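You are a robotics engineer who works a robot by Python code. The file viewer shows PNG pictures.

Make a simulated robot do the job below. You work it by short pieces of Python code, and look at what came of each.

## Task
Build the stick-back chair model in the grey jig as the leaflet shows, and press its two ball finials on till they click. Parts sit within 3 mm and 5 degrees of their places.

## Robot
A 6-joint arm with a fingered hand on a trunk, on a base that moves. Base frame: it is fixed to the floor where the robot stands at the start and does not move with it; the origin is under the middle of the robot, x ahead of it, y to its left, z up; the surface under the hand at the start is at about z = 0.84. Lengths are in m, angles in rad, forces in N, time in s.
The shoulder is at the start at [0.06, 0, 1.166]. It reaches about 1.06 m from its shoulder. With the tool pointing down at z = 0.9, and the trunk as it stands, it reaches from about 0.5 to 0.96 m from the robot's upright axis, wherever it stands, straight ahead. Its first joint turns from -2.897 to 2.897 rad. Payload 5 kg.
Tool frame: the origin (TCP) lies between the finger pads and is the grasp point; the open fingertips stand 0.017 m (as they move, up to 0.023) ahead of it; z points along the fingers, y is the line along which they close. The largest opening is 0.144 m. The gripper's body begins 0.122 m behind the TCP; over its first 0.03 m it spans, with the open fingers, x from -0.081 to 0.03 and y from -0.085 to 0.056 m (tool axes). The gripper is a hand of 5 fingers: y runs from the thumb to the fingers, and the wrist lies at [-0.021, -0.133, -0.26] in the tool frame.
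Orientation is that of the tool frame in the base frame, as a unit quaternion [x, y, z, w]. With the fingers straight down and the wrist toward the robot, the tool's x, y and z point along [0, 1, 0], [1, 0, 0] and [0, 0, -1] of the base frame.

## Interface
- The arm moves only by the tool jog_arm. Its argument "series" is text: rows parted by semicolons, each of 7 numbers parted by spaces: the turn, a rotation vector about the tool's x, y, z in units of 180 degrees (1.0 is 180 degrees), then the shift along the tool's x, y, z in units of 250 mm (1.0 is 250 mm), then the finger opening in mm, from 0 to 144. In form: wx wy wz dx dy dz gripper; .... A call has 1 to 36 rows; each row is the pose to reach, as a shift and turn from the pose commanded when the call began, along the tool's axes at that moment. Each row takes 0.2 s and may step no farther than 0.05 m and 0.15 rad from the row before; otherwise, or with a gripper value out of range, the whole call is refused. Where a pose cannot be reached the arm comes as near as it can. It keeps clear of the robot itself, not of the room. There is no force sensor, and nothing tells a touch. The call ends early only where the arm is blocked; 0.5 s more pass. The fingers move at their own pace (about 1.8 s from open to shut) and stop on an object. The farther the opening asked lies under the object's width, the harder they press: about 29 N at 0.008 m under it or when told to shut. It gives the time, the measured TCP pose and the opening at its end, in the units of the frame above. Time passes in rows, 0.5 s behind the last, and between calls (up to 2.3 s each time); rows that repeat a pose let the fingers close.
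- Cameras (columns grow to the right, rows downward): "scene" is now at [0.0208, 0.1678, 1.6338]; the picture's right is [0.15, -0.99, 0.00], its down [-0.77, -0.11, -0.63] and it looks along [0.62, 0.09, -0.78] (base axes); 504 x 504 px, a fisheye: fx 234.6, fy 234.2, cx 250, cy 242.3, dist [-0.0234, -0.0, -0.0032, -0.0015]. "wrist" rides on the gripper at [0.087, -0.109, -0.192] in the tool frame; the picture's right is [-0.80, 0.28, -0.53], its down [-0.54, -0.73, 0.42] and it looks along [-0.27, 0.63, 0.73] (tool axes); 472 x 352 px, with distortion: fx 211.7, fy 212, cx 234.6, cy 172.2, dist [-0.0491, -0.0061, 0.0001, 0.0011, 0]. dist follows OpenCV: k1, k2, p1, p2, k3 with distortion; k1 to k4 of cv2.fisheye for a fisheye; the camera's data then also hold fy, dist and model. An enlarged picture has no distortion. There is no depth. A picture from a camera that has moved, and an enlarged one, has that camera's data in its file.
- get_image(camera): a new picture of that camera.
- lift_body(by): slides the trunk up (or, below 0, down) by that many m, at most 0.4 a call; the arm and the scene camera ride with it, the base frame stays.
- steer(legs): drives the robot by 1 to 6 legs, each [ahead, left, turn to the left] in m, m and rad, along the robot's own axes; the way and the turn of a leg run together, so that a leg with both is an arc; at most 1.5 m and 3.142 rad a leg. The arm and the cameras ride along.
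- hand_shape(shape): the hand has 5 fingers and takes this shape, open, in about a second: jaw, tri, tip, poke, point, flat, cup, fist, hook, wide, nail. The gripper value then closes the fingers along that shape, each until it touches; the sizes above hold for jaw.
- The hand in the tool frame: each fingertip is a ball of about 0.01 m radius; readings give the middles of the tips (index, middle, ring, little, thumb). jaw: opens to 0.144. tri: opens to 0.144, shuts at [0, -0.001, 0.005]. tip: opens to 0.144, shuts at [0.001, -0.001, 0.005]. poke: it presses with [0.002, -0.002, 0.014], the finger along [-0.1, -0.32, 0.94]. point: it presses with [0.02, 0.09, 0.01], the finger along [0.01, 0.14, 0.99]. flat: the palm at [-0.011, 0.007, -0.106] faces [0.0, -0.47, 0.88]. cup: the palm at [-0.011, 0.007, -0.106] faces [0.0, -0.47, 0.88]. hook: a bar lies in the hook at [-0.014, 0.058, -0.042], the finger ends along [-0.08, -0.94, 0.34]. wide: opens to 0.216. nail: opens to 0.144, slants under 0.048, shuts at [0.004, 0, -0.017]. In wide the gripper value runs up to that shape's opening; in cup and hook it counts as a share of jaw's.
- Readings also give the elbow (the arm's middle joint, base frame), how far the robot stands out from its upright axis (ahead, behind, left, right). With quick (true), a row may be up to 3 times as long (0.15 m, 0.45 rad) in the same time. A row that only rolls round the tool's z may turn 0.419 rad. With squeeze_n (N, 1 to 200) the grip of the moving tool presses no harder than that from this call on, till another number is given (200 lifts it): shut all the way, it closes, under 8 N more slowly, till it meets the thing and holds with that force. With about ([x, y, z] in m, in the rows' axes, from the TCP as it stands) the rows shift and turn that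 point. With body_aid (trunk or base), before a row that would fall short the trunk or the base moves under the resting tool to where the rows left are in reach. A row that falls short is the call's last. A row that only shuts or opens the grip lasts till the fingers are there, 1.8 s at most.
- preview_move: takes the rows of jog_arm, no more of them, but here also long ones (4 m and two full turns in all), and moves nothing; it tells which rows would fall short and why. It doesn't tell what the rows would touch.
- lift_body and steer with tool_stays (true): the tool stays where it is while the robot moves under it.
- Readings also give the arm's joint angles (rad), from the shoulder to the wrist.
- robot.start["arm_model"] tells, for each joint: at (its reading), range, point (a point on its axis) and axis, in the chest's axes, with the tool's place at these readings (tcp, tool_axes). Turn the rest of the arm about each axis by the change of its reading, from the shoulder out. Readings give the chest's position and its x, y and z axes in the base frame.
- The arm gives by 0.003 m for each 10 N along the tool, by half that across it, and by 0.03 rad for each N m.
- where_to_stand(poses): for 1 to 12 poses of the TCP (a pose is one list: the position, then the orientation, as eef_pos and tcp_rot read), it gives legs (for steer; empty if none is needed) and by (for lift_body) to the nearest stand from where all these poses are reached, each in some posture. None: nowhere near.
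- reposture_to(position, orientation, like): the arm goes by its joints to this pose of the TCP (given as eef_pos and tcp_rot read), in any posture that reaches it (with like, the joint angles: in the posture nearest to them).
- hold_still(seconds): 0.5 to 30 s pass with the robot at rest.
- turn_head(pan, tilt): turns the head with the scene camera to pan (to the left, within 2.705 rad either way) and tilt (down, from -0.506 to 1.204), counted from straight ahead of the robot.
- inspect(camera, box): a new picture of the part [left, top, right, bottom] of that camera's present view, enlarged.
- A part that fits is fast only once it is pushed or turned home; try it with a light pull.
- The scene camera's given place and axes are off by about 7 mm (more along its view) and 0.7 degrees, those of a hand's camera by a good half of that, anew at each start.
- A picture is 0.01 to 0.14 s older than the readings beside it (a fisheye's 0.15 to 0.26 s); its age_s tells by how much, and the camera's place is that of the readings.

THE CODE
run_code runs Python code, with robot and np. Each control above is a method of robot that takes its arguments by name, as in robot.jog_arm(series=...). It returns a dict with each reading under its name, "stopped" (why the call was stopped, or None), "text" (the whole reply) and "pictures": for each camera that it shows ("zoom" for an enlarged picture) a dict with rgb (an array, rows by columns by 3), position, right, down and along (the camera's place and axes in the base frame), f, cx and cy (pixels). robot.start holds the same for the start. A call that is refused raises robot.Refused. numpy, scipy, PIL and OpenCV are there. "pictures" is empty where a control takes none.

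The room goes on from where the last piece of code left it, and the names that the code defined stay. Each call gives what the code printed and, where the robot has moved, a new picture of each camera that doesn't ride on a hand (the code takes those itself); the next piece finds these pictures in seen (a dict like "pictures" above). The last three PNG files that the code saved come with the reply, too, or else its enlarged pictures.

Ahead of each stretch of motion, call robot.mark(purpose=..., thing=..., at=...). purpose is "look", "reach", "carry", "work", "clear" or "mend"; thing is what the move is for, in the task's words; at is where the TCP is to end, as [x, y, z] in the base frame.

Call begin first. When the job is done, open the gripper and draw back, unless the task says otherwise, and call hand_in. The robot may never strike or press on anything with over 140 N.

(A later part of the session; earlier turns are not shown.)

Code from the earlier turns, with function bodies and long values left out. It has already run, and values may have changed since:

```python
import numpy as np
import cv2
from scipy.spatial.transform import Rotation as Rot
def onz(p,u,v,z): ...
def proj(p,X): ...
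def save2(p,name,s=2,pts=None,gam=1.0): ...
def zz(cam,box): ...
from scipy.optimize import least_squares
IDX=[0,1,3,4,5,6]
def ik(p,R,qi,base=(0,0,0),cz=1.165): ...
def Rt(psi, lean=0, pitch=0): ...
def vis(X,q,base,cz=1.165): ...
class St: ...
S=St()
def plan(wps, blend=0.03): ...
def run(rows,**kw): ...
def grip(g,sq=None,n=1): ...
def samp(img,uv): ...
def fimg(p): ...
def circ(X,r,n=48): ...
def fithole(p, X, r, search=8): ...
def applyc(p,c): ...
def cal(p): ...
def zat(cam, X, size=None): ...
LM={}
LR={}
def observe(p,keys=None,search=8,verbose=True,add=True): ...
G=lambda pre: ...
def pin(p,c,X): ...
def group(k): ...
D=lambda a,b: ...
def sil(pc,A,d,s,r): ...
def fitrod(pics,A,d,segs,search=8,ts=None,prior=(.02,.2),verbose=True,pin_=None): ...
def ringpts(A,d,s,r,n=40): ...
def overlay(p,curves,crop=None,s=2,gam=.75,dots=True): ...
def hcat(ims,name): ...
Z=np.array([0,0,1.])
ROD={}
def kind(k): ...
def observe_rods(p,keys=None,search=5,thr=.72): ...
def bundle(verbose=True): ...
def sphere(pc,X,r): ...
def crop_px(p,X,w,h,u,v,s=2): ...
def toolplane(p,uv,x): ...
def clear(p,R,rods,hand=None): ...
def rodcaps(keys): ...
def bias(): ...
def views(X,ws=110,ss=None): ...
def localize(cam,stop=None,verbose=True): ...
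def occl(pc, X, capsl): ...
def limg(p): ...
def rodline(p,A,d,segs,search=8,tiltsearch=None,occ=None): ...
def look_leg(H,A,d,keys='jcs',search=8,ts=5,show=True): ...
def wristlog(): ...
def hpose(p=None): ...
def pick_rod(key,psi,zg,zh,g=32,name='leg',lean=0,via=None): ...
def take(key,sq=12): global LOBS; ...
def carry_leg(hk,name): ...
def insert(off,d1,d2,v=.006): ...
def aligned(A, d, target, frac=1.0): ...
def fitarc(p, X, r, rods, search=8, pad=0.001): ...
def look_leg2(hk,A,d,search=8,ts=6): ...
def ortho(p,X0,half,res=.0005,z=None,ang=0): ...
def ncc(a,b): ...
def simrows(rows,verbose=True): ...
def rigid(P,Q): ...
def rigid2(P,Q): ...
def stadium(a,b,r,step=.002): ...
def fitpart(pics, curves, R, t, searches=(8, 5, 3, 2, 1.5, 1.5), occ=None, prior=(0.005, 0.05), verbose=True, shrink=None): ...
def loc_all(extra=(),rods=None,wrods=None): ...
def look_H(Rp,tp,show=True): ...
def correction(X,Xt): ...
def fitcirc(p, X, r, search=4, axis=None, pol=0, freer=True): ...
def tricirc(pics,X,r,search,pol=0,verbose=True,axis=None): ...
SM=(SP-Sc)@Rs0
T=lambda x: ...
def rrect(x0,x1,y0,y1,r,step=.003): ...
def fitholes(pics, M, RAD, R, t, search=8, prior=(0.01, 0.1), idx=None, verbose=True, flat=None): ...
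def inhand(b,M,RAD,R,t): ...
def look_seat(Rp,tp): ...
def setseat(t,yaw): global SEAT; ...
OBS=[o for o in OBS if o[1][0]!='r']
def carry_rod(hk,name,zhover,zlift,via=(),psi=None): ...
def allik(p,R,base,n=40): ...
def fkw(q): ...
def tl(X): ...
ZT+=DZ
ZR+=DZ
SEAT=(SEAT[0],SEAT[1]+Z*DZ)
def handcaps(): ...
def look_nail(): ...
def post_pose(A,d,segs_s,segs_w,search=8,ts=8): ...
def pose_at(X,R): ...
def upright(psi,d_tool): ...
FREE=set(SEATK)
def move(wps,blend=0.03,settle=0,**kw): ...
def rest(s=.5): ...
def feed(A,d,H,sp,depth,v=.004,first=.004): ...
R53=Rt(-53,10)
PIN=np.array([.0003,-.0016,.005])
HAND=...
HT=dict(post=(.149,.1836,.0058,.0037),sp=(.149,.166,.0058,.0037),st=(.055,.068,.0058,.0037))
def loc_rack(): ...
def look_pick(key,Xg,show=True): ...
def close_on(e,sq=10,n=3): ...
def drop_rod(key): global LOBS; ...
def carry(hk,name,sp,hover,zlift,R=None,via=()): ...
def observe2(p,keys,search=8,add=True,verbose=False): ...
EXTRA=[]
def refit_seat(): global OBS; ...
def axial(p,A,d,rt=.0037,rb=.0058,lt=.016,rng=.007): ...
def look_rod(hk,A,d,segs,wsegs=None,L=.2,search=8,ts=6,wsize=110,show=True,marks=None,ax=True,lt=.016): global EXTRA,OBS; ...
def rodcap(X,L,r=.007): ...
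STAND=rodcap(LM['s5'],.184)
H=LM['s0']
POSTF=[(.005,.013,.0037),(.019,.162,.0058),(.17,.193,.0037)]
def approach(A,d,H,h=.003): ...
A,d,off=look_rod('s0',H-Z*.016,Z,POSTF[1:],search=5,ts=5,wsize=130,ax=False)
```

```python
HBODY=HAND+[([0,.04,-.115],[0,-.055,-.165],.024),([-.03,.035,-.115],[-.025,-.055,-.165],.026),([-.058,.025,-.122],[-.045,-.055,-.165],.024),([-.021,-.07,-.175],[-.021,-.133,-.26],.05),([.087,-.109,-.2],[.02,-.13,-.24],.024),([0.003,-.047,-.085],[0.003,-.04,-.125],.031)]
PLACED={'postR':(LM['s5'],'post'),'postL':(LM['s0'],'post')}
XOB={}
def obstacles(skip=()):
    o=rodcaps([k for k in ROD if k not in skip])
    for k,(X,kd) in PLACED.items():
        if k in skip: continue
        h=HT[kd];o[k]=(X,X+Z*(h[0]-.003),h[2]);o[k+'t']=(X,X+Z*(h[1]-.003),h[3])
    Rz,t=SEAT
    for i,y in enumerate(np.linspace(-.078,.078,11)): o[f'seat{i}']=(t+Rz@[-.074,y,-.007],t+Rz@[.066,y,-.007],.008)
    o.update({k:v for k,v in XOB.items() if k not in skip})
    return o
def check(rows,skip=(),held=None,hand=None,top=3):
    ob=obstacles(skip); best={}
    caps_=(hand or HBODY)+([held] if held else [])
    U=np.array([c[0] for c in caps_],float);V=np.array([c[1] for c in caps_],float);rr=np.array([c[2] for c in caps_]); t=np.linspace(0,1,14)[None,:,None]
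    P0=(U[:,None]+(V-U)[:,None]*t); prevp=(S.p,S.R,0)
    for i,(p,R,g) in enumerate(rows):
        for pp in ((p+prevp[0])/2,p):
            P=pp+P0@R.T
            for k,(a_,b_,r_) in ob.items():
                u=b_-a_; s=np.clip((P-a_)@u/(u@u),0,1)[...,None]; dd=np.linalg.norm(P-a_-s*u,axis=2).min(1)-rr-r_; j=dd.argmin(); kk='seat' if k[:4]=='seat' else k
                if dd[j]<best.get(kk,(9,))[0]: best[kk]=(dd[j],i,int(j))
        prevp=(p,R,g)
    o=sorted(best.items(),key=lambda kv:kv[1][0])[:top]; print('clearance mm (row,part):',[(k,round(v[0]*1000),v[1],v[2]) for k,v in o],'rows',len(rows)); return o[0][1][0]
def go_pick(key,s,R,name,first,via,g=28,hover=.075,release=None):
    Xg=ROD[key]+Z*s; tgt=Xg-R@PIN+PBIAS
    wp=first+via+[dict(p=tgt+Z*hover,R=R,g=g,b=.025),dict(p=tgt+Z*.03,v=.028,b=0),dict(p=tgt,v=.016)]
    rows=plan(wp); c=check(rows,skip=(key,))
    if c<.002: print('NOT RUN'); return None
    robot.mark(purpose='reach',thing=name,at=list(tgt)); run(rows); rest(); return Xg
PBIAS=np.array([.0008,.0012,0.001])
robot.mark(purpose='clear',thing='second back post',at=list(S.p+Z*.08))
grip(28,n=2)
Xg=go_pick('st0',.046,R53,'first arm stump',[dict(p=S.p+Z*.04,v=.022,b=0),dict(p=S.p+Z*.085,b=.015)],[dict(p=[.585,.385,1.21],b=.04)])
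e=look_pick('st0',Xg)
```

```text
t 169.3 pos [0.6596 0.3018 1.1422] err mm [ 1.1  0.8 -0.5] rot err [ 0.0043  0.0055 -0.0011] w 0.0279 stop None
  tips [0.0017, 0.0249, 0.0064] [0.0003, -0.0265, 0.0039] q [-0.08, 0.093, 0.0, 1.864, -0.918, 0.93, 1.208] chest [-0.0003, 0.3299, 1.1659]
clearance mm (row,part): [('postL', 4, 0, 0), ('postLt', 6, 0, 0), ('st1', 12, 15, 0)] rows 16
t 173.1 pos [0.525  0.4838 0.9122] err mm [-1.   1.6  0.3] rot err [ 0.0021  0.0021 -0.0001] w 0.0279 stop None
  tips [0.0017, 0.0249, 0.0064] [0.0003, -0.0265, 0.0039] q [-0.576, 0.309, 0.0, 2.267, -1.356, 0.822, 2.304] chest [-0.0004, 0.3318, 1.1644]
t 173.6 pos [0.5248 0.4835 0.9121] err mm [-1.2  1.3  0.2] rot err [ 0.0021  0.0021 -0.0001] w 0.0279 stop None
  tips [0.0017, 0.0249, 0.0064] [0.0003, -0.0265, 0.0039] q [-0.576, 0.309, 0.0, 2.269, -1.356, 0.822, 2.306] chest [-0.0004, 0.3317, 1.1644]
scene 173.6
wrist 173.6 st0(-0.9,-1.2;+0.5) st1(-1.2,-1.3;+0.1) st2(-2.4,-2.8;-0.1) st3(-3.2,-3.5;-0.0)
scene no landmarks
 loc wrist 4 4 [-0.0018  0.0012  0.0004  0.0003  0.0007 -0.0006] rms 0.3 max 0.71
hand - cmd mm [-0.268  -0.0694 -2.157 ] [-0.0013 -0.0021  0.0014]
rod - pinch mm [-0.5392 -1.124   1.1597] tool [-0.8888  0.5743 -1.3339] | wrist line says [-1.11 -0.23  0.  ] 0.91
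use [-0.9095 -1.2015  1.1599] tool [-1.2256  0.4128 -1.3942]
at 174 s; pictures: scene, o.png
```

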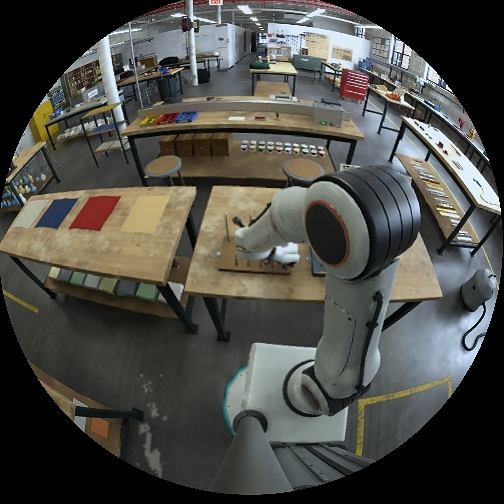

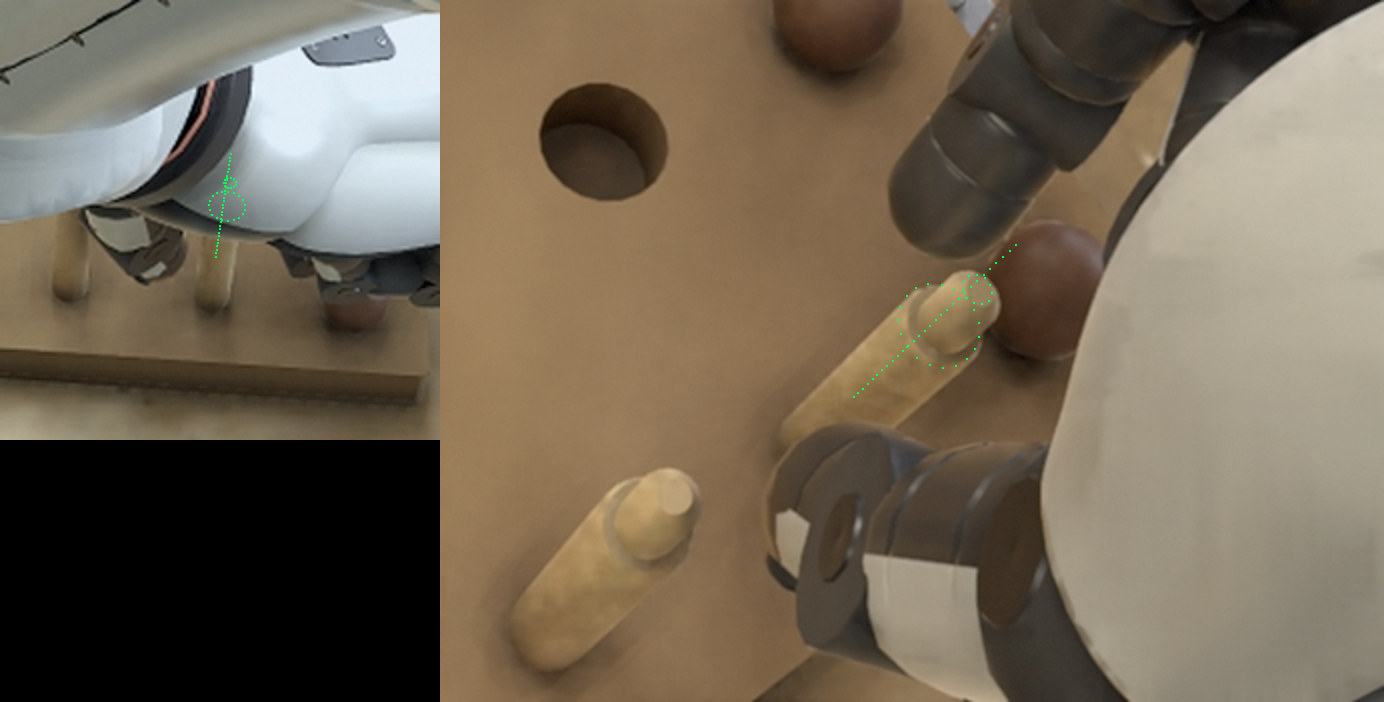

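```python
PBIAS=np.array([0,0,.001])
STAND=rodcap(LM['s5'],.184)+rodcap(LM['s0'],.184)
def carry(key,hk,name,sp,hover,zlift,R=None,via=(),L=.084,lo=26,hi=31,skip=()):
    t=np.array(S.last['fingertips']); dist=np.linalg.norm(t[0]-t[4])*1000
    if not lo-2<dist<hi+1: print('GRIP?',dist); return None
    H=LM[hk]; R=S.R if R is None else R; tgt=H+Z*(sp+hover)-R@PIN
    p0=S.p.copy(); up=S.R.T@Z; held=(PIN-up*(sp-.003),PIN+up*(L-sp-.003),.0058)
    wp=[dict(p=p0+[0,0,.021],v=.01,b=0),dict(p=np.r_[p0[:2],zlift],v=.04,b=.04 if zlift-p0[2]>.12 else .018)]+list(via)+[dict(p=tgt+Z*.022,R=R,v=.04,b=.015),dict(p=tgt,v=.012)]
    rows=plan(wp); c=check(rows,skip=(key,)+tuple(skip),held=held)
    if c<.002: print('NOT RUN'); return None
    if key in ROD: drop_rod(key)
    robot.mark(purpose='carry',thing=name,at=list(tgt-Z*(hover+.016))); run(rows); rest(); return H
close_on(e)
H=carry('st0','s9','first arm stump',.062,.009,1.09,via=[dict(p=[.55,.30,1.11],b=.06)])
STF=[(.005,.013,.0037),(.019,.068,.0058),(.073,.079,.0037)]; STM=[(0,.0018),(.016,.0058),(.071,.0058),(.084,.0018)]
A,d,off=look_rod('s9',H+Z*.011,Z,STF,L=.084,search=10,ts=6,wsize=100,marks=STM)
```

```text
t 175.6 pos [0.5246 0.4831 0.9118] err mm [-0.5  2.1 -0.1] rot err [ 0.0021  0.0021 -0.0001] w 0.0066 stop None
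  tips [0.0011, 0.0105, 0.0053] [0.0002, -0.0153, 0.0037] q [-0.574, 0.304, 0.0, 2.274, -1.358, 0.82, 2.307] chest [-0.0004, 0.3317, 1.1644]
tip distance mm 25.9 mid [ 0.0007 -0.0024  0.0045]
clearance mm (row,part): [('seat', 7, 16, 20), ('st1', 14, 0, 0), ('st1t', 15, 0, 0)] rows 17
t 179.5 pos [0.6111 0.1611 1.0773] err mm [-1.   1.5 -1. ] rot err [0.0034 0.0047 0.0001] w 0.0075 stop None
  tips [0.0011, 0.0105, 0.0053] [0.0017, -0.0161, 0.0043] q [0.25, 0.066, 0.0, 2.065, -0.764, 0.552, 1.08] chest [-0.0002, 0.3308, 1.1649]
t 180.0 pos [0.6106 0.1611 1.0775] err mm [-1.5  1.5 -0.8] rot err [ 0.0021  0.0021 -0.0001] w 0.0075 stop None
  tips [0.0011, 0.0105, 0.0053] [0.0017, -0.0161, 0.0043] q [0.25, 0.065, 0.0, 2.068, -0.768, 0.552, 1.084] chest [-0.0003, 0.3308, 1.1649]
 loc scene 16 0 [ 0.0015  0.0001  0.0004 -0.0003 -0.0003 -0.0001] rms 0.09 max 0.2
 loc wrist 9 0 [-0.0008  0.0013 -0.0019 -0.0008 -0.0017 -0.0016] rms 0.19 max 0.35
axial tip/shoulder mm [ 1.  -1.8]
rod [0.6096 0.1658 1.0116] tilt deg [ 0.73 -1.31] res mm [ 0. -0. -0.  0.] [s dD-0.8 in0.96 off-0.0,-0.1] [w dD+0.1 in0.52 off-1.2,0.1]
foot offset mm [-2.4663  4.2735  9.2076] axis at rim [-2.5838  4.4845]
at 180 s; pictures: scene, o.png
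```

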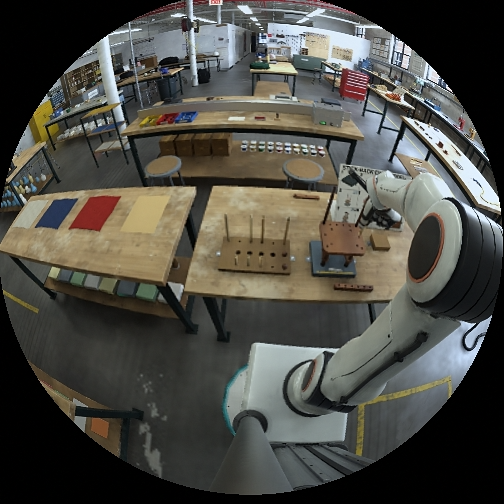

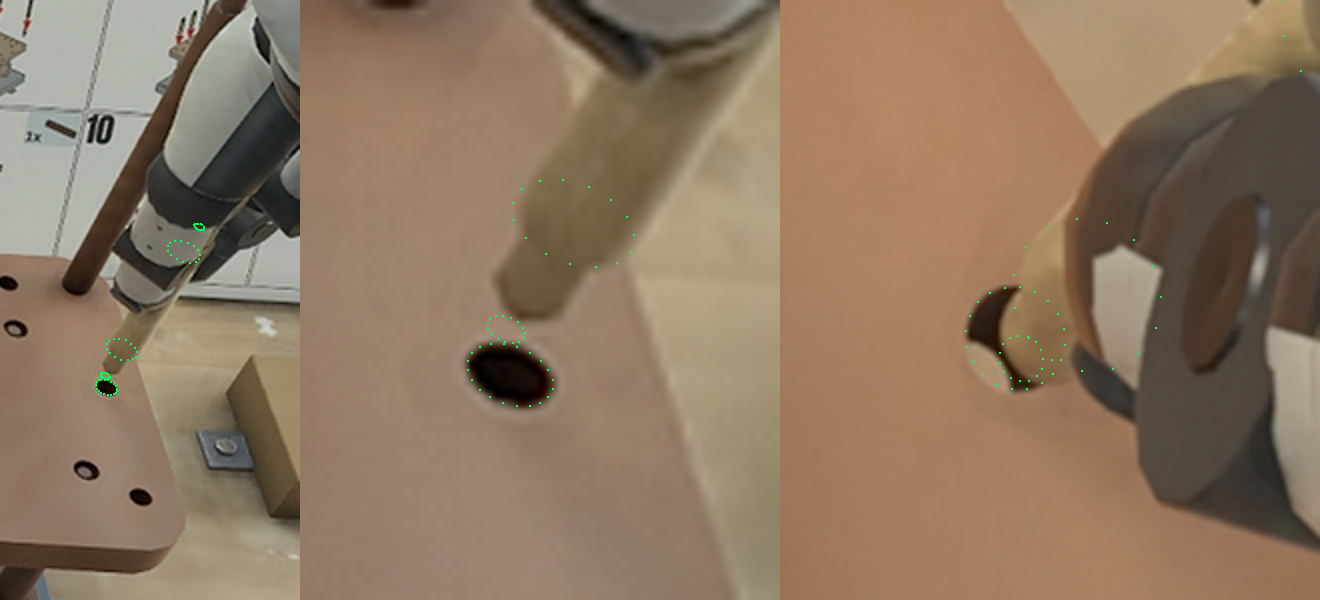

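```python
STF=[(.0045,.011,.0037),(.015,.066,.0058),(.071,.077,.0037)]; STM=[(0,.0018),(.0132,.0058),(.0682,.0058),(.0812,.0018)]
A,d,off=look_rod('s9',A+d*.0028,d,STF,L=.081,search=4,ts=4,wsize=80,marks=STM,lt=.0132)
b=zat('wrist',[A+d*.04],80); cv=[ringpts(A,d,s,r_,24) for s,r_ in STM]+[circ(H,.00415,20)]
hcat([overlay(b,cv,None,2)],'o2.png')
```

```text
loc scene 16 0 [ 0.0011  0.0003 -0.     -0.0004  0.     -0.0002] rms 0.17 max 0.33
 loc wrist 8 0 [-0.0008  0.0013 -0.0018 -0.0011 -0.0016 -0.0012] rms 0.16 max 0.34
axial tip/shoulder mm [-0.   0.4]
rod [0.6096 0.1655 1.0146] tilt deg [ 0.9  -1.63] res mm [ 0. -0. -0.  0.] [s dD-0.9 in0.90 off0.1,-0.2] [w dD+0.1 in0.37 off-0.7,0.2]
foot offset mm [-2.4387  3.9568 12.2005] axis at rim [-2.6309  4.3034]
at 180 s; pictures: o.png, o2.png
```

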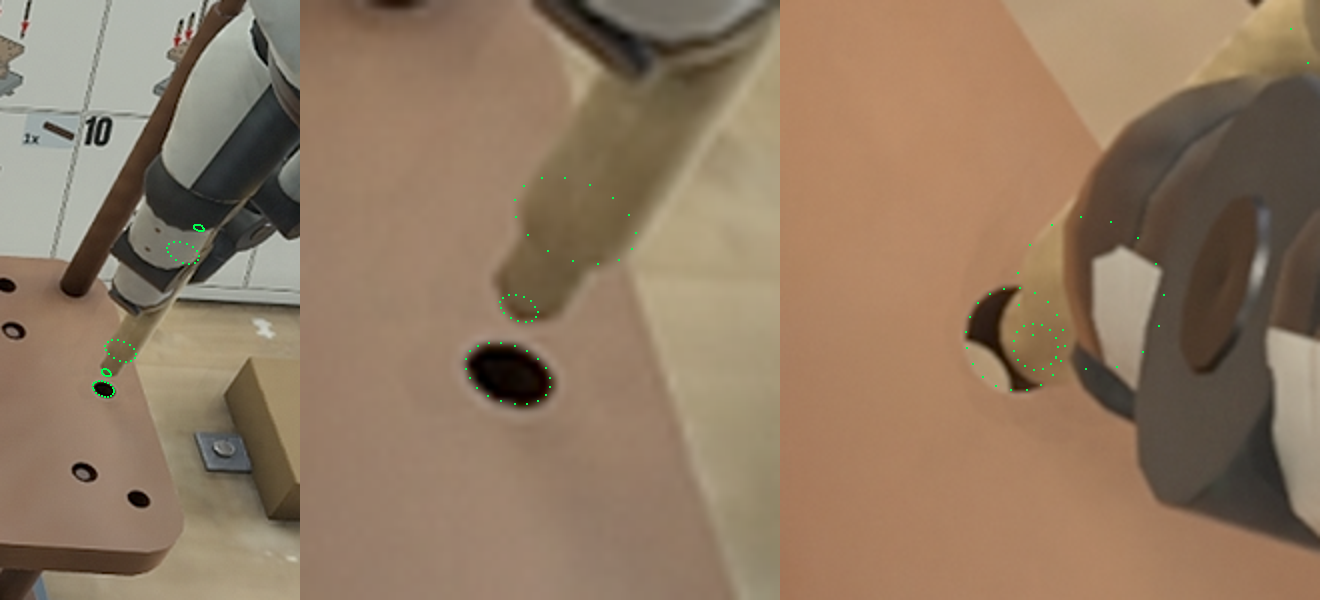

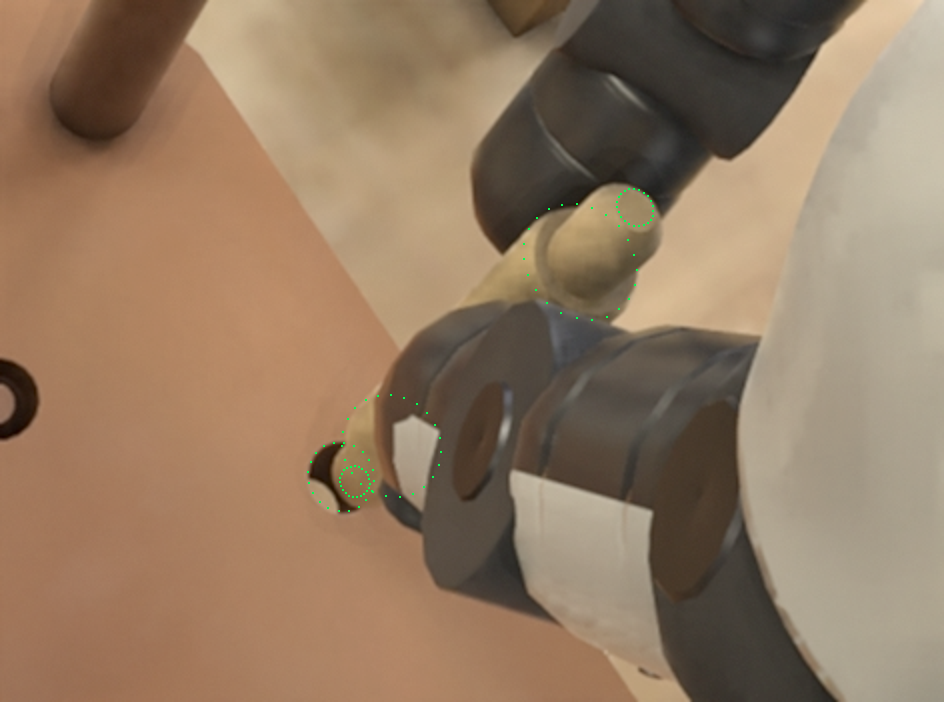

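```python
approach(A+[0,-.0003,0],d,H)
A,d,off=look_rod('s9',H+Z*.003,Z,STF,L=.081,search=5,ts=4,wsize=80,marks=STM,lt=.0132,ax=False)
```

```text
t 181.0 pos [0.6129 0.1586 1.0687] err mm [-0.7  0.9 -0.5] rot err [0.0038 0.0025 0.0017] w 0.0075 stop None
  tips [0.0011, 0.0105, 0.0053] [0.0017, -0.0161, 0.0043] q [0.239, 0.072, 0.0, 2.093, -0.873, 0.518, 1.204] chest [-0.0003, 0.3308, 1.1649]
t 181.5 pos [0.6129 0.1585 1.0689] err mm [-0.7  0.8 -0.3] rot err [-0.0002  0.0012  0.0032] w 0.0072 stop None
  tips [0.0011, 0.0105, 0.0053] [0.0017, -0.0161, 0.0043] q [0.239, 0.072, 0.0, 2.093, -0.873, 0.518, 1.204] chest [-0.0003, 0.3308, 1.1649]
 loc scene 14 0 [ 0.0015  0.0001  0.0003 -0.0003 -0.0004 -0.0002] rms 0.09 max 0.2
 loc wrist 9 0 [-0.0008  0.0019 -0.0013 -0.0011 -0.0015 -0.0018] rms 0.16 max 0.29
rod [0.6118 0.1619 1.0054] tilt deg [-0.38  0.84] res mm [-0.  0.  0. -0.] [s dD-0.8 in0.87 off0.1,-0.1] [w dD-0.0 in0.52 off2.0,-0.6]
foot offset mm [-0.2428  0.3132  3.0026] axis at rim [-0.2226  0.2693]
at 181 s; pictures: scene, o.png
```

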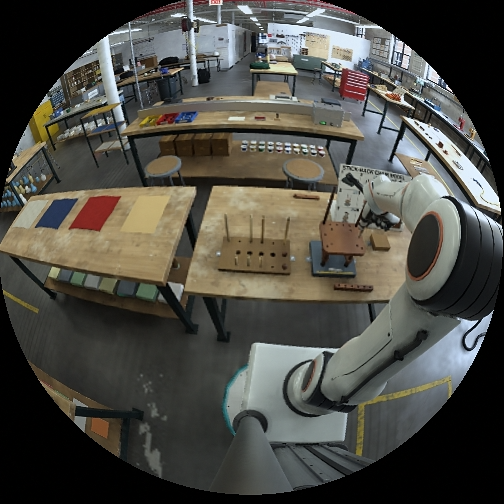

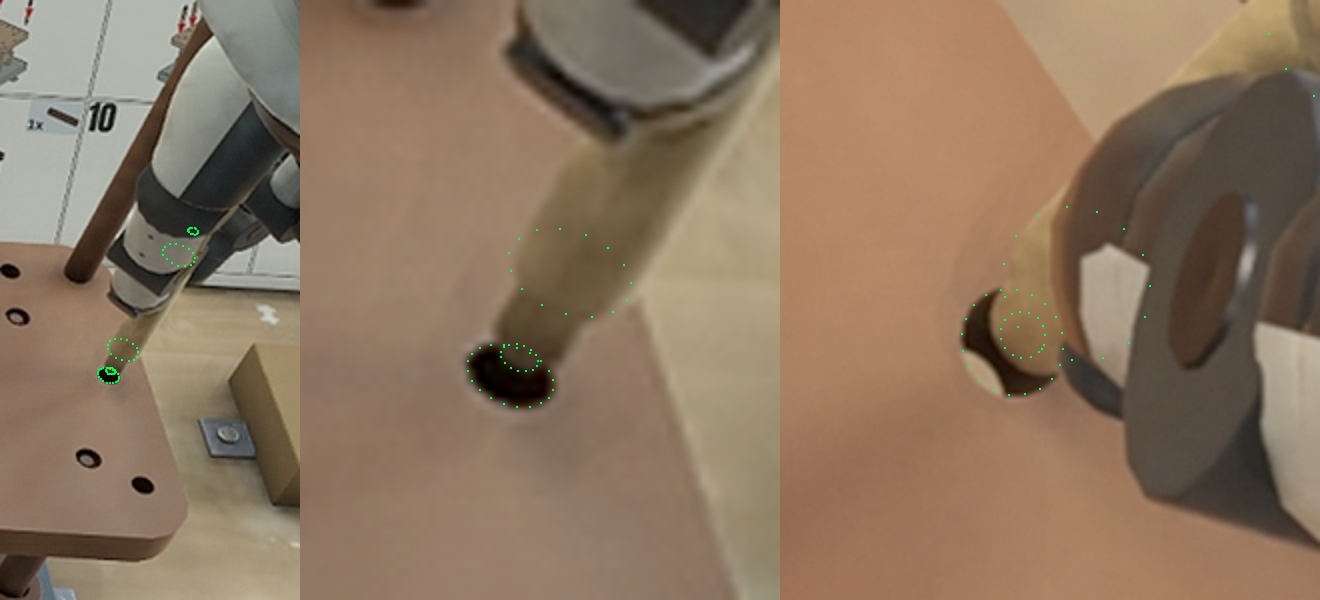

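```python
feed(A,(d+Z)/2,H,.059,.0135)
FREE.discard('s9')
A,d,off=look_rod('s9',H-Z*.0132,Z,STF[1:],L=.081,search=4,ts=4,wsize=80,marks=STM,lt=.0132,ax=False)
```

```text
t 182.9 pos [0.6132 0.1582 1.0526] err mm [-0.8  1.3 -0.1] rot err [0.0034 0.0024 0.0054] w 0.0072 stop None
  tips [0.0011, 0.0105, 0.0053] [0.0017, -0.0161, 0.0043] q [0.241, 0.099, 0.0, 2.105, -0.922, 0.483, 1.276] chest [-0.0003, 0.3309, 1.165]
t 183.4 pos [0.6128 0.1582 1.0526] err mm [-1.2  1.3 -0.1] rot err [0.0036 0.0025 0.0035] w 0.0075 stop None
  tips [0.0011, 0.0105, 0.0053] [0.0017, -0.0161, 0.0043] q [0.241, 0.098, 0.0, 2.107, -0.922, 0.485, 1.276] chest [-0.0004, 0.3309, 1.1649]
 loc scene 14 0 [ 0.0012  0.0002  0.0002 -0.0002 -0.0002 -0.    ] rms 0.09 max 0.19
 loc wrist 8 0 [-0.0005  0.0018 -0.0006 -0.0006 -0.001  -0.0018] rms 0.19 max 0.34
rod [0.6121 0.1624 0.9892] tilt deg [ 0.5 -1.1] res mm [-0.  0.  0. -0.] [s dD-1.0 in0.89 off-0.0,0.1] [w dD+0.1 in0.62 off0.7,-0.4]
foot offset mm [ -0.0156   0.7801 -13.2091] axis at rim [0.0994 0.526 ]
at 183 s; pictures: scene, o.png
```

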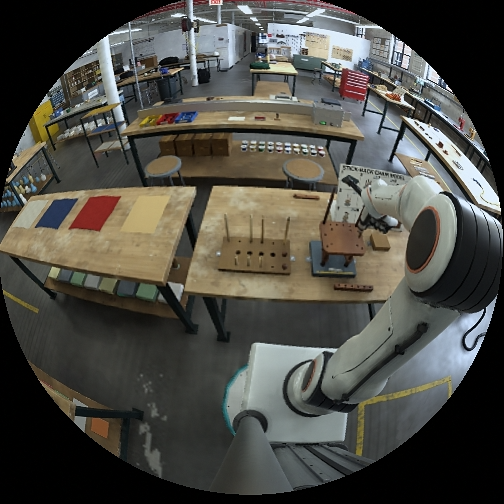

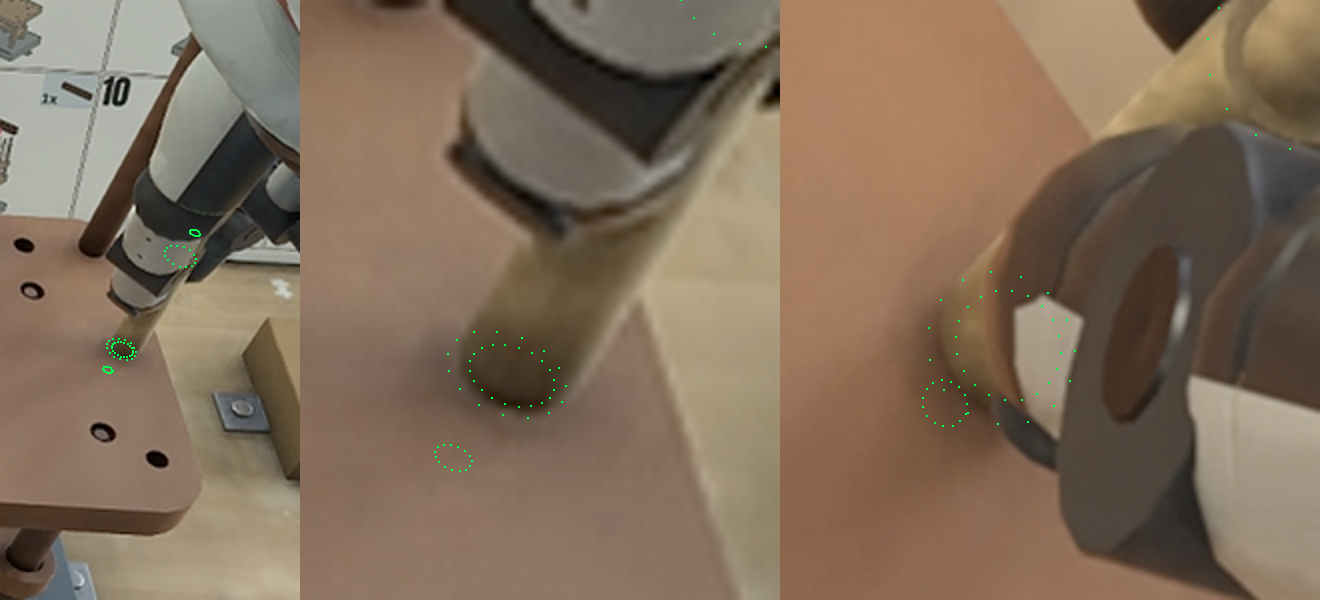

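```python
PLACED['stRM']=(LM['s9'],'st'); STAND+=rodcap(LM['s9'],.068)
R0_=Rt(-53)
def leave(name,g=28):
    robot.mark(purpose='clear',thing=name,at=list(S.p+Z*.05)); grip(g,n=1)
leave('first arm stump')
Xg=go_pick('st1',.046,R0_,'second arm stump',[dict(p=S.p+Z*.025,v=.022,b=0),dict(p=S.p+Z*.06,b=.015)],[dict(p=[.55,.30,1.11],b=.06)])
e=look_pick('st1',Xg)
```

```text
t 185.1 pos [0.6134 0.1591 1.0519] err mm [-0.6  2.2 -0.8] rot err [0.0036 0.0025 0.0035] w 0.0273 stop None
  tips [0.0004, 0.0245, 0.006] [-0.0002, -0.0253, 0.0039] q [0.241, 0.099, 0.0, 2.107, -0.925, 0.483, 1.279] chest [-0.0003, 0.3308, 1.1649]
clearance mm (row,part): [('stRM', 3, 0, 0), ('stRMt', 5, 0, 0), ('st2t', 11, 15, 1)] rows 16
t 188.7 pos [0.5221 0.5309 0.9119] err mm [-0.2  1.8 -0.2] rot err [ 0.      0.     -0.0004] w 0.0273 stop None
  tips [0.0004, 0.0245, 0.006] [-0.0002, -0.0253, 0.0039] q [-0.672, 0.431, 0.0, 2.044, -1.154, 1.061, 1.957] chest [-0.0002, 0.3313, 1.1651]
t 189.2 pos [0.5219 0.5308 0.9122] err mm [-0.4  1.7  0.1] rot err [ 0.      0.     -0.0004] w 0.0273 stop None
  tips [0.0004, 0.0245, 0.006] [-0.0002, -0.0253, 0.0039] q [-0.672, 0.429, 0.0, 2.044, -1.154, 1.061, 1.955] chest [-0.0003, 0.3313, 1.1651]
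scene 189.2 st1(1.3,1.1;+0.2)
wrist 189.2 st1(2.0,2.3;+0.6) st2(2.6,2.9;+0.3) st3(3.4,3.8;+0.0)
 loc scene 1 1 [ 0.      0.0002  0.0004 -0.0004  0.0012  0.0005] rms 0.23 max 0.29
 loc wrist 4 3 [ 0.0002  0.0013  0.0002 -0.0005 -0.     -0.0009] rms 0.07 max 0.15
hand - cmd mm [-0.5061  0.401  -2.2653] [-0.0023 -0.0034 -0.0022]
rod - pinch mm [ 0.4861 -0.3912  1.271 ] tool [ 0.1558  0.6095 -1.2685] | wrist line says [ 0.24 -0.01 -0.  ] 0.95
use [ 0.2297 -0.3846  1.2714] tool [-0.0453  0.4504 -1.2697]
at 189 s; pictures: scene, o.png
```

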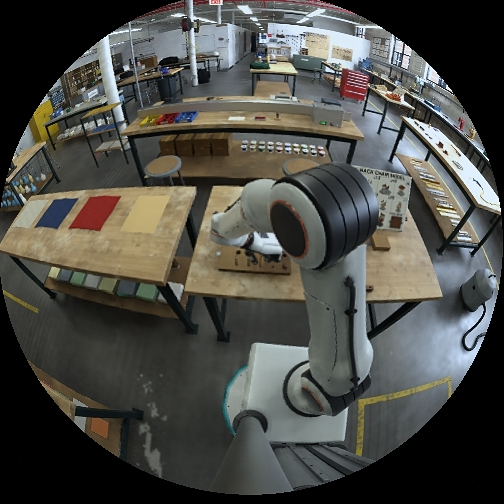

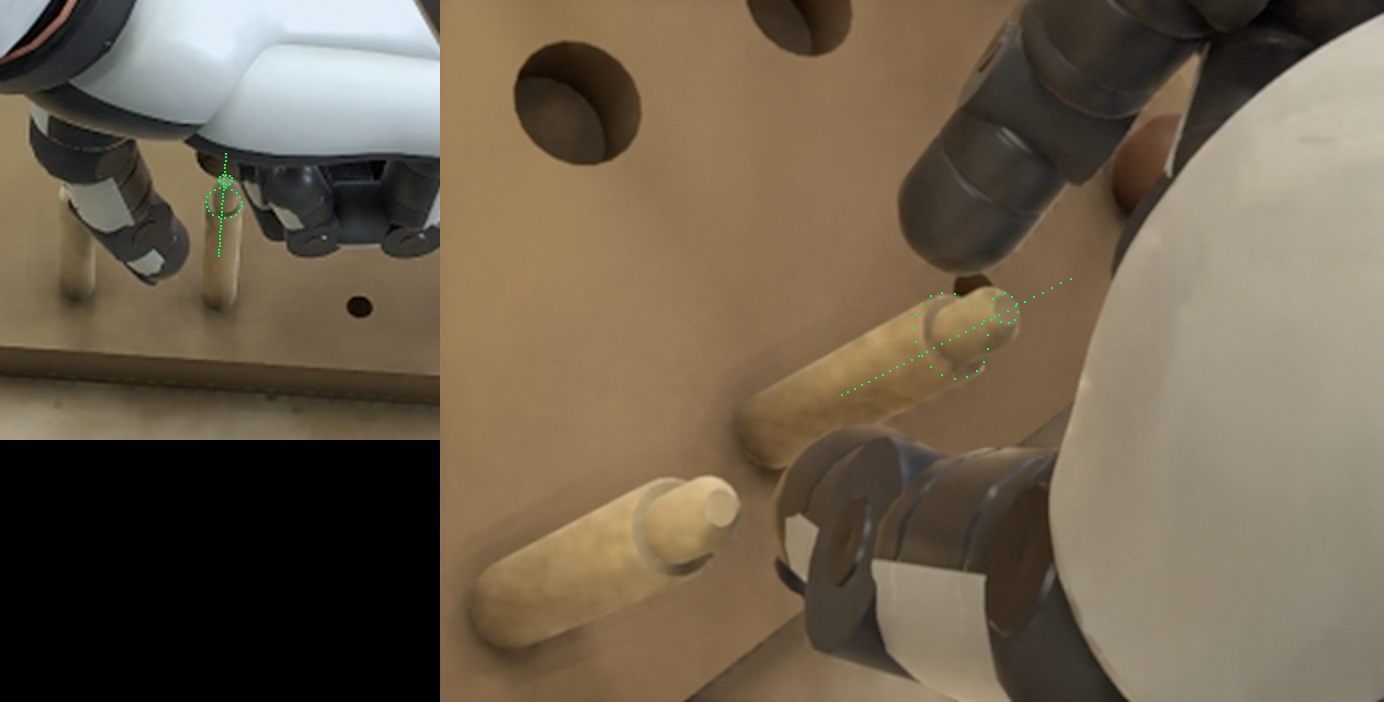

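```python
CB=np.array([.0012,-.002,-.002])
def carry(key,hk,name,sp,hover,zlift,R=None,via=(),L=.081,lo=26,hi=31,skip=(),pre=.022):
    t=np.array(S.last['fingertips']); dist=np.linalg.norm(t[0]-t[4])*1000
    if not lo-2<dist<hi+1: print('GRIP?',dist); return None
    H=LM[hk]; R=S.R if R is None else R; tgt=H+Z*(sp+hover)-R@PIN+CB
    p0=S.p.copy(); up=S.R.T@Z; held=(PIN-up*(sp-.003),PIN+up*(L-sp-.003),.0058)
    wp=[dict(p=p0+[0,0,.021],v=.01,b=0),dict(p=np.r_[p0[:2],zlift],v=.04,b=.04 if zlift-p0[2]>.12 else .018)]+list(via)+[dict(p=tgt+Z*pre,R=R,v=.04,b=.012),dict(p=tgt,v=.012)]
    rows=plan(wp); c=check(rows,skip=(key,)+tuple(skip),held=held)
    if c<.001: print('NOT RUN'); return None
    if key in ROD: drop_rod(key)
    robot.mark(purpose='carry',thing=name,at=list(tgt-Z*(hover+.014))); run(rows); rest(); return H
def look_st(hk,A,d,ax=True,search=8,segs=None): return look_rod(hk,A,d,segs or STF,L=.081,search=search,ts=4,wsize=80,marks=STM,lt=.0132,ax=ax)
close_on(e)
H=carry('st1','s13','second arm stump',.059,.007,1.10,via=[dict(p=[.535,.32,1.10],b=.06)])
A,d,off=look_st('s13',H+Z*.007,Z)
```

```text
t 190.9 pos [0.522  0.5308 0.9123] err mm [-0.3  1.7  0.2] rot err [ 0.      0.     -0.0004] w 0.0061 stop None
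  tips [0.0015, 0.0115, 0.0061] [-0.0005, -0.0157, 0.0037] q [-0.672, 0.429, 0.0, 2.044, -1.154, 1.063, 1.957] chest [-0.0002, 0.3313, 1.1651]
tip distance mm 27.4 mid [ 0.0005 -0.0021  0.0049]
clearance mm (row,part): [('seat', 2, 17, 20), ('st2t', 13, 0, 0), ('st2', 13, 0, 0)] rows 18
t 195.0 pos [0.5563 0.155  1.0703] err mm [-2.   1.1 -1.1] rot err [ 0.0025 -0.0013 -0.0004] w 0.0001 stop None
  tips [0.0011, 0.005, 0.0052] [-0.0008, -0.0123, 0.0047] q [0.209, 0.005, 0.0, 2.135, -0.932, 0.724, 1.07] chest [0.0009, 0.3302, 1.1656]
t 195.6 pos [0.5562 0.1551 1.0702] err mm [-2.1  1.2 -1.2] rot err [ 0.0025 -0.0013 -0.0004] w 0.0001 stop None
  tips [0.0011, 0.005, 0.0052] [-0.0008, -0.0123, 0.0047] q [0.209, 0.005, 0.0, 2.135, -0.935, 0.726, 1.073] chest [0.0009, 0.3302, 1.1656]
 loc scene 14 0 [ 0.0012  0.0001  0.0002 -0.0001 -0.0002  0.0001] rms 0.12 max 0.21
 loc wrist 10 0 [-0.0004  0.0003 -0.0019 -0.0004 -0.0009 -0.0004] rms 0.14 max 0.36
axial tip/shoulder mm [7.  2.8]
rod [0.5538 0.1512 1.0122] tilt deg [0.01 4.02] res mm [-0.  0.  0. -0.] [s dD-0.1 in0.33 off0.7,6.5] [w dD-0.0 in0.38 off-4.3,-4.2]
foot offset mm [-2.5307 -6.1509  9.7923] axis at rim [-2.533  -6.8403]
at 197 s; pictures: scene, o.png
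```

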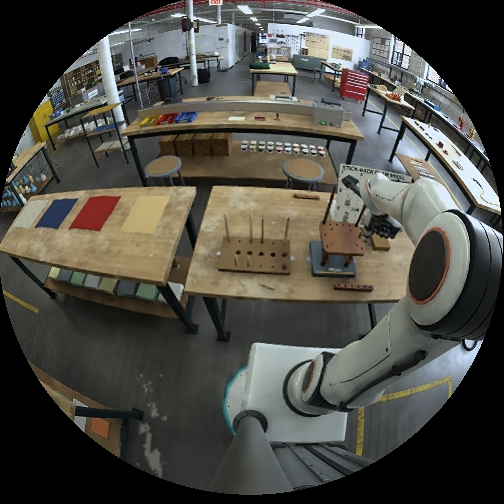

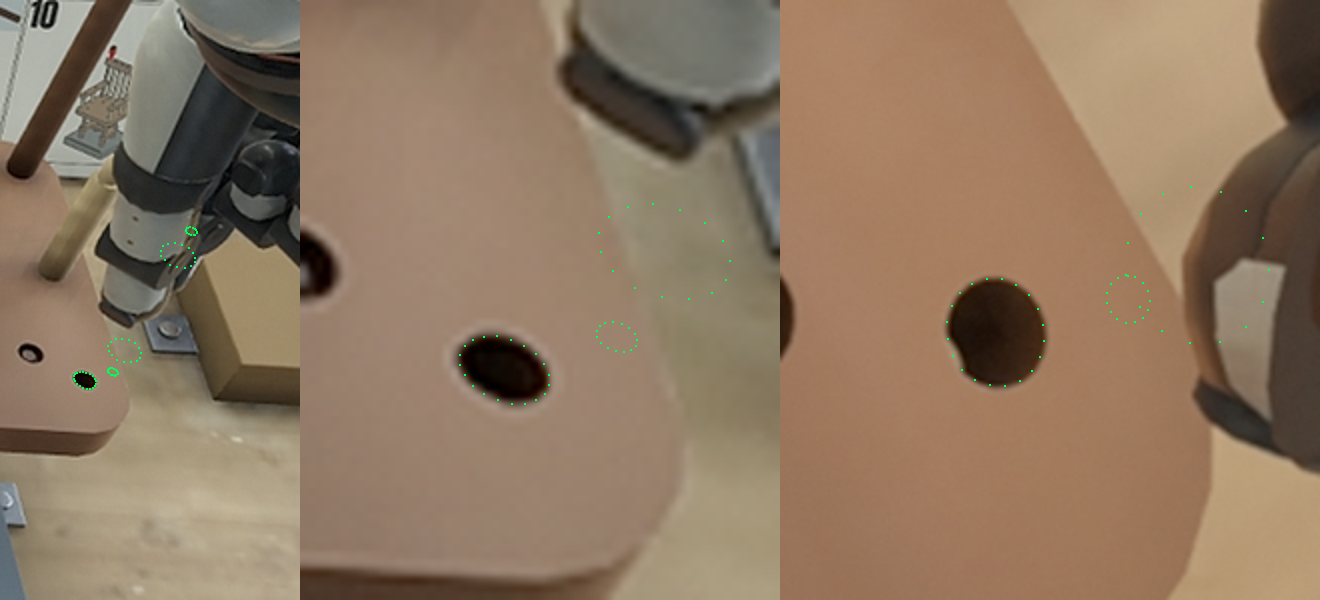

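```python
a=zz('scene',[228,240,312,324]); a.update(cam='scene',stop=S.last['time']); save2(a,'o.png')
r=robot.get_image(camera='scene'); print(r.get('time'),r['text'])
```

```text
None taken
at 199 s; pictures: o.png
```

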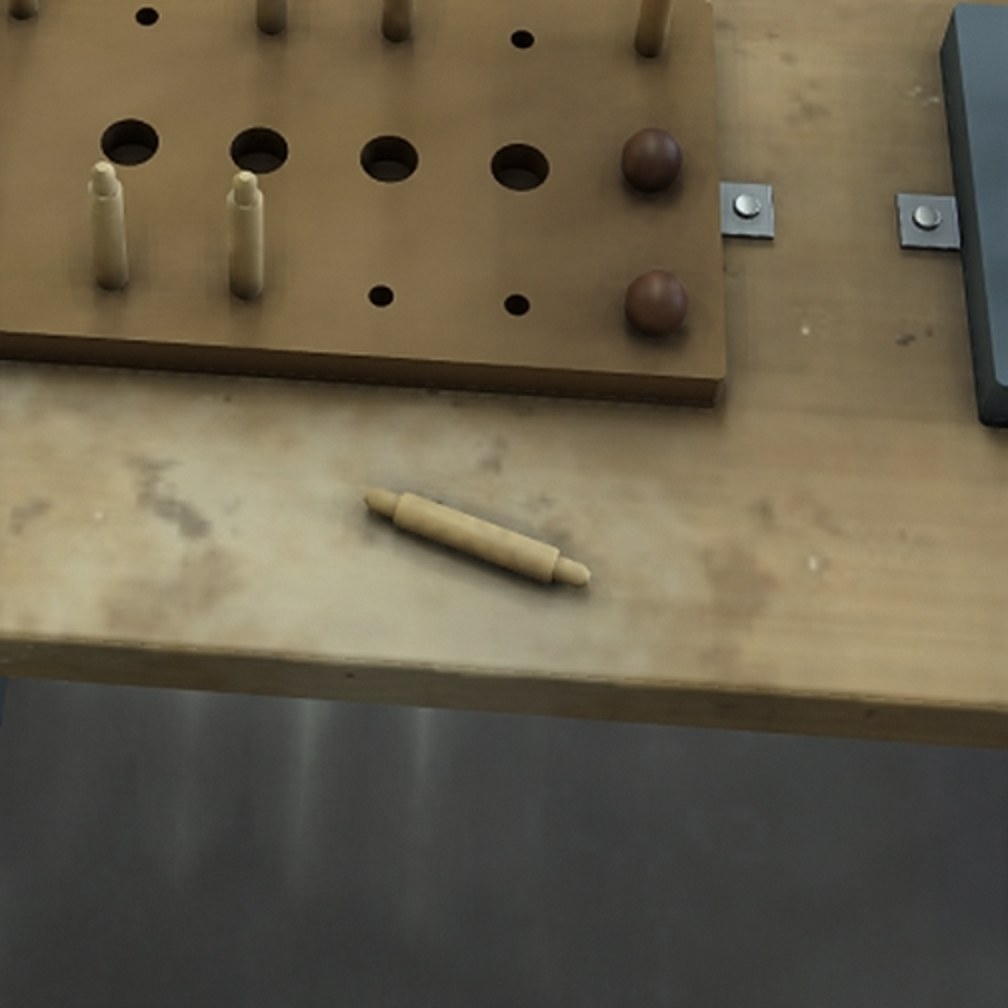

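```python
zc=ZT+.0058
print('earlier',onz(cal(dict(seen['scene'],cam='scene',stop=0)),268,287,zc))
E1=onz(cal(a),366/2,497/2,zc);E2=onz(cal(a),590/2,577/2,zc); print(E1,E2,np.linalg.norm(E1-E2),'edge',onz(cal(a),450/2,662/2,ZT))
a1=zz('scene',[228,240,312,324]); a1.update(cam='scene',stop=S.last['time'])
hcat([overlay(p,[[E1,E2]],([E1,E2],160,110),4) for p in (a,a1)],'o.png')
```

```text
earlier [0.4404 0.4924 0.8473]
[0.4485 0.5259 0.8473] [0.4302 0.4486 0.8473] 0.0793920171609867 edge [0.3958 0.4913 0.8415]
at 201 s; pictures: o.png
```

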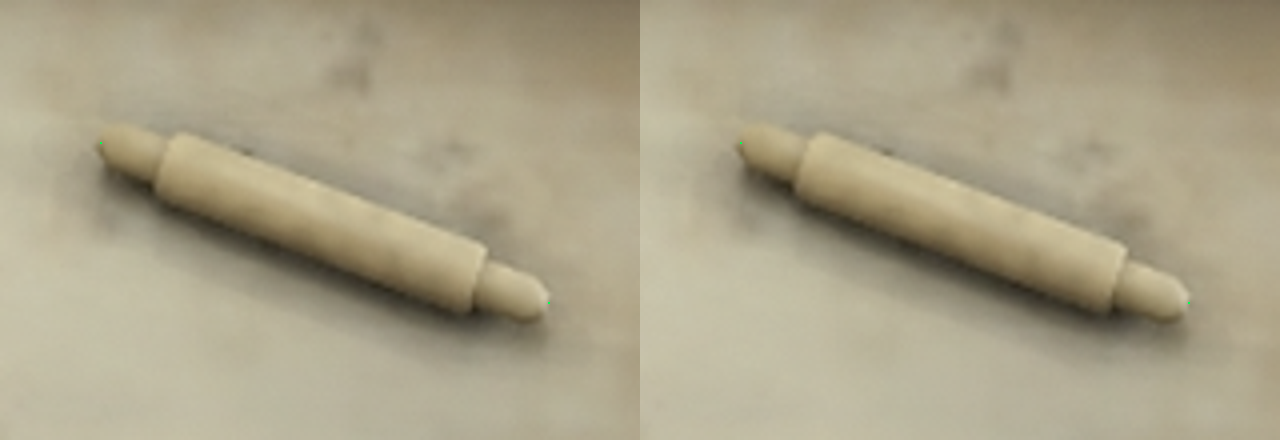

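```python
for p in (a1,): observe(p,[k for k in LM if k[0]=='r'],search=6)
dS=(E1-E2)/np.linalg.norm(E1-E2)
A,d,ms=fitrod([a1],E2,dS,[(.015,.065,.0058),(.004,.011,.0037),(.069,.076,.0037)],search=4,ts=3,prior=(.001,.01))
e1=onz(cal(a1),10/2,332/2,ZR);e2=onz(cal(a1),718/2,379/2,ZR); nR=np.cross(e1-e2,Z); nR/=np.linalg.norm(nR); C=(E1+E2)/2; print(e1,e2,nR,'gap centre to rack',(e1-C)@nR)
azS=np.degrees(np.arctan2(dS[1],dS[0])); print(azS)
for bb in [(0,.33,0),(0,.14,0),(-.04,.14,0),(-.05,.2,0),(-.1,.25,0)]:
    q,e=ik(C-Z*.012,Rt(azS-90-4),[-.9,.4,0,2.2,-1.2,.9,1.8],bb); q2,e_=ik(LM['s13']+Z*.03,Rt(20,90),[.5,.8,0,1.9,1,1.6,-1.4],bb)
    q3,e3=ik(ROD['st3']+Z*.05,Rt(-30),[-.9,.4,0,2.2,-1.2,.9,1.8],bb); q4,e4=ik(LM['s12']+Z*.05,Rt(-53),[-.3,.4,0,2.2,-1.2,.9,1.8],bb)
    print(bb,np.round(q[IDX],2),round(e,3),'|',np.round(q2[IDX],2),round(e_,3),min(vis(LM['s13'],q2,bb)[:7]),'|',np.round(q3[IDX],2),round(e3,3),'|',min(vis(LM['s12'],q4,bb)[:7]))
```

```text
scene 195.6 r0(-0.0,-0.2;21.2) r1(-0.2,-0.3;21.2) r2(-0.3,-0.3;21.2) r3(-0.5,-0.4;21.2)
rod [0.4299 0.4487 0.8471] tilt deg [13.98 55.56] res mm [ 0.06 -0.05] [s dD-0.2 in0.95 off0.5,-1.3]
[0.4868 0.6563 0.8601] [0.5051 0.4113 0.8601] [ 0.9972  0.0747 -0.    ] gap centre to rack 0.05990324292598332
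76.69212805511287
(0, 0.33, 0) [-0.62  0.36  2.53 -2.03  0.61  2.57] 0.0 | [ 0.79  1.14  1.23  0.26  2.45 -1.81] 0.0 0.067 | [-0.81  0.45  2.02 -1.22  0.91  1.86] 0.0 | 0.016
(0, 0.14, 0) [-0.98  0.56  2.11 -1.42  0.77  2.16] 0.0 | [ 0.53  0.91  1.73  0.66  2.08 -1.78] 0.0 0.067 | [-1.02  0.78  1.44 -1.11  1.23  1.64] 0.0 | 0.001
(-0.04, 0.14, 0) [-0.91  0.6   2.04 -1.42  0.75  2.09] 0.0 | [ 0.5   0.97  1.6   0.7   2.07 -1.7 ] 0.0 0.067 | [-0.97  0.84  1.34 -1.1   1.24  1.57] 0.0 | 0.002
(-0.05, 0.2, 0) [-0.8   0.54  2.16 -1.56  0.67  2.19] 0.0 | [ 0.58  1.04  1.43  0.59  2.17 -1.68] 0.0 0.067 | [-0.9   0.73  1.53 -1.12  1.12  1.63] 0.0 | 0.008
(-0.1, 0.25, 0) [-0.64  0.54  2.15 -1.66  0.59  2.18] 0.0 | [ 0.6   1.21  1.08  0.56  2.25 -1.56] 0.0 0.067 | [-0.78  0.72  1.54 -1.13  1.03  1.59] 0.0 | 0.012
at 201 s; pictures: none, as the robot has not moved
```

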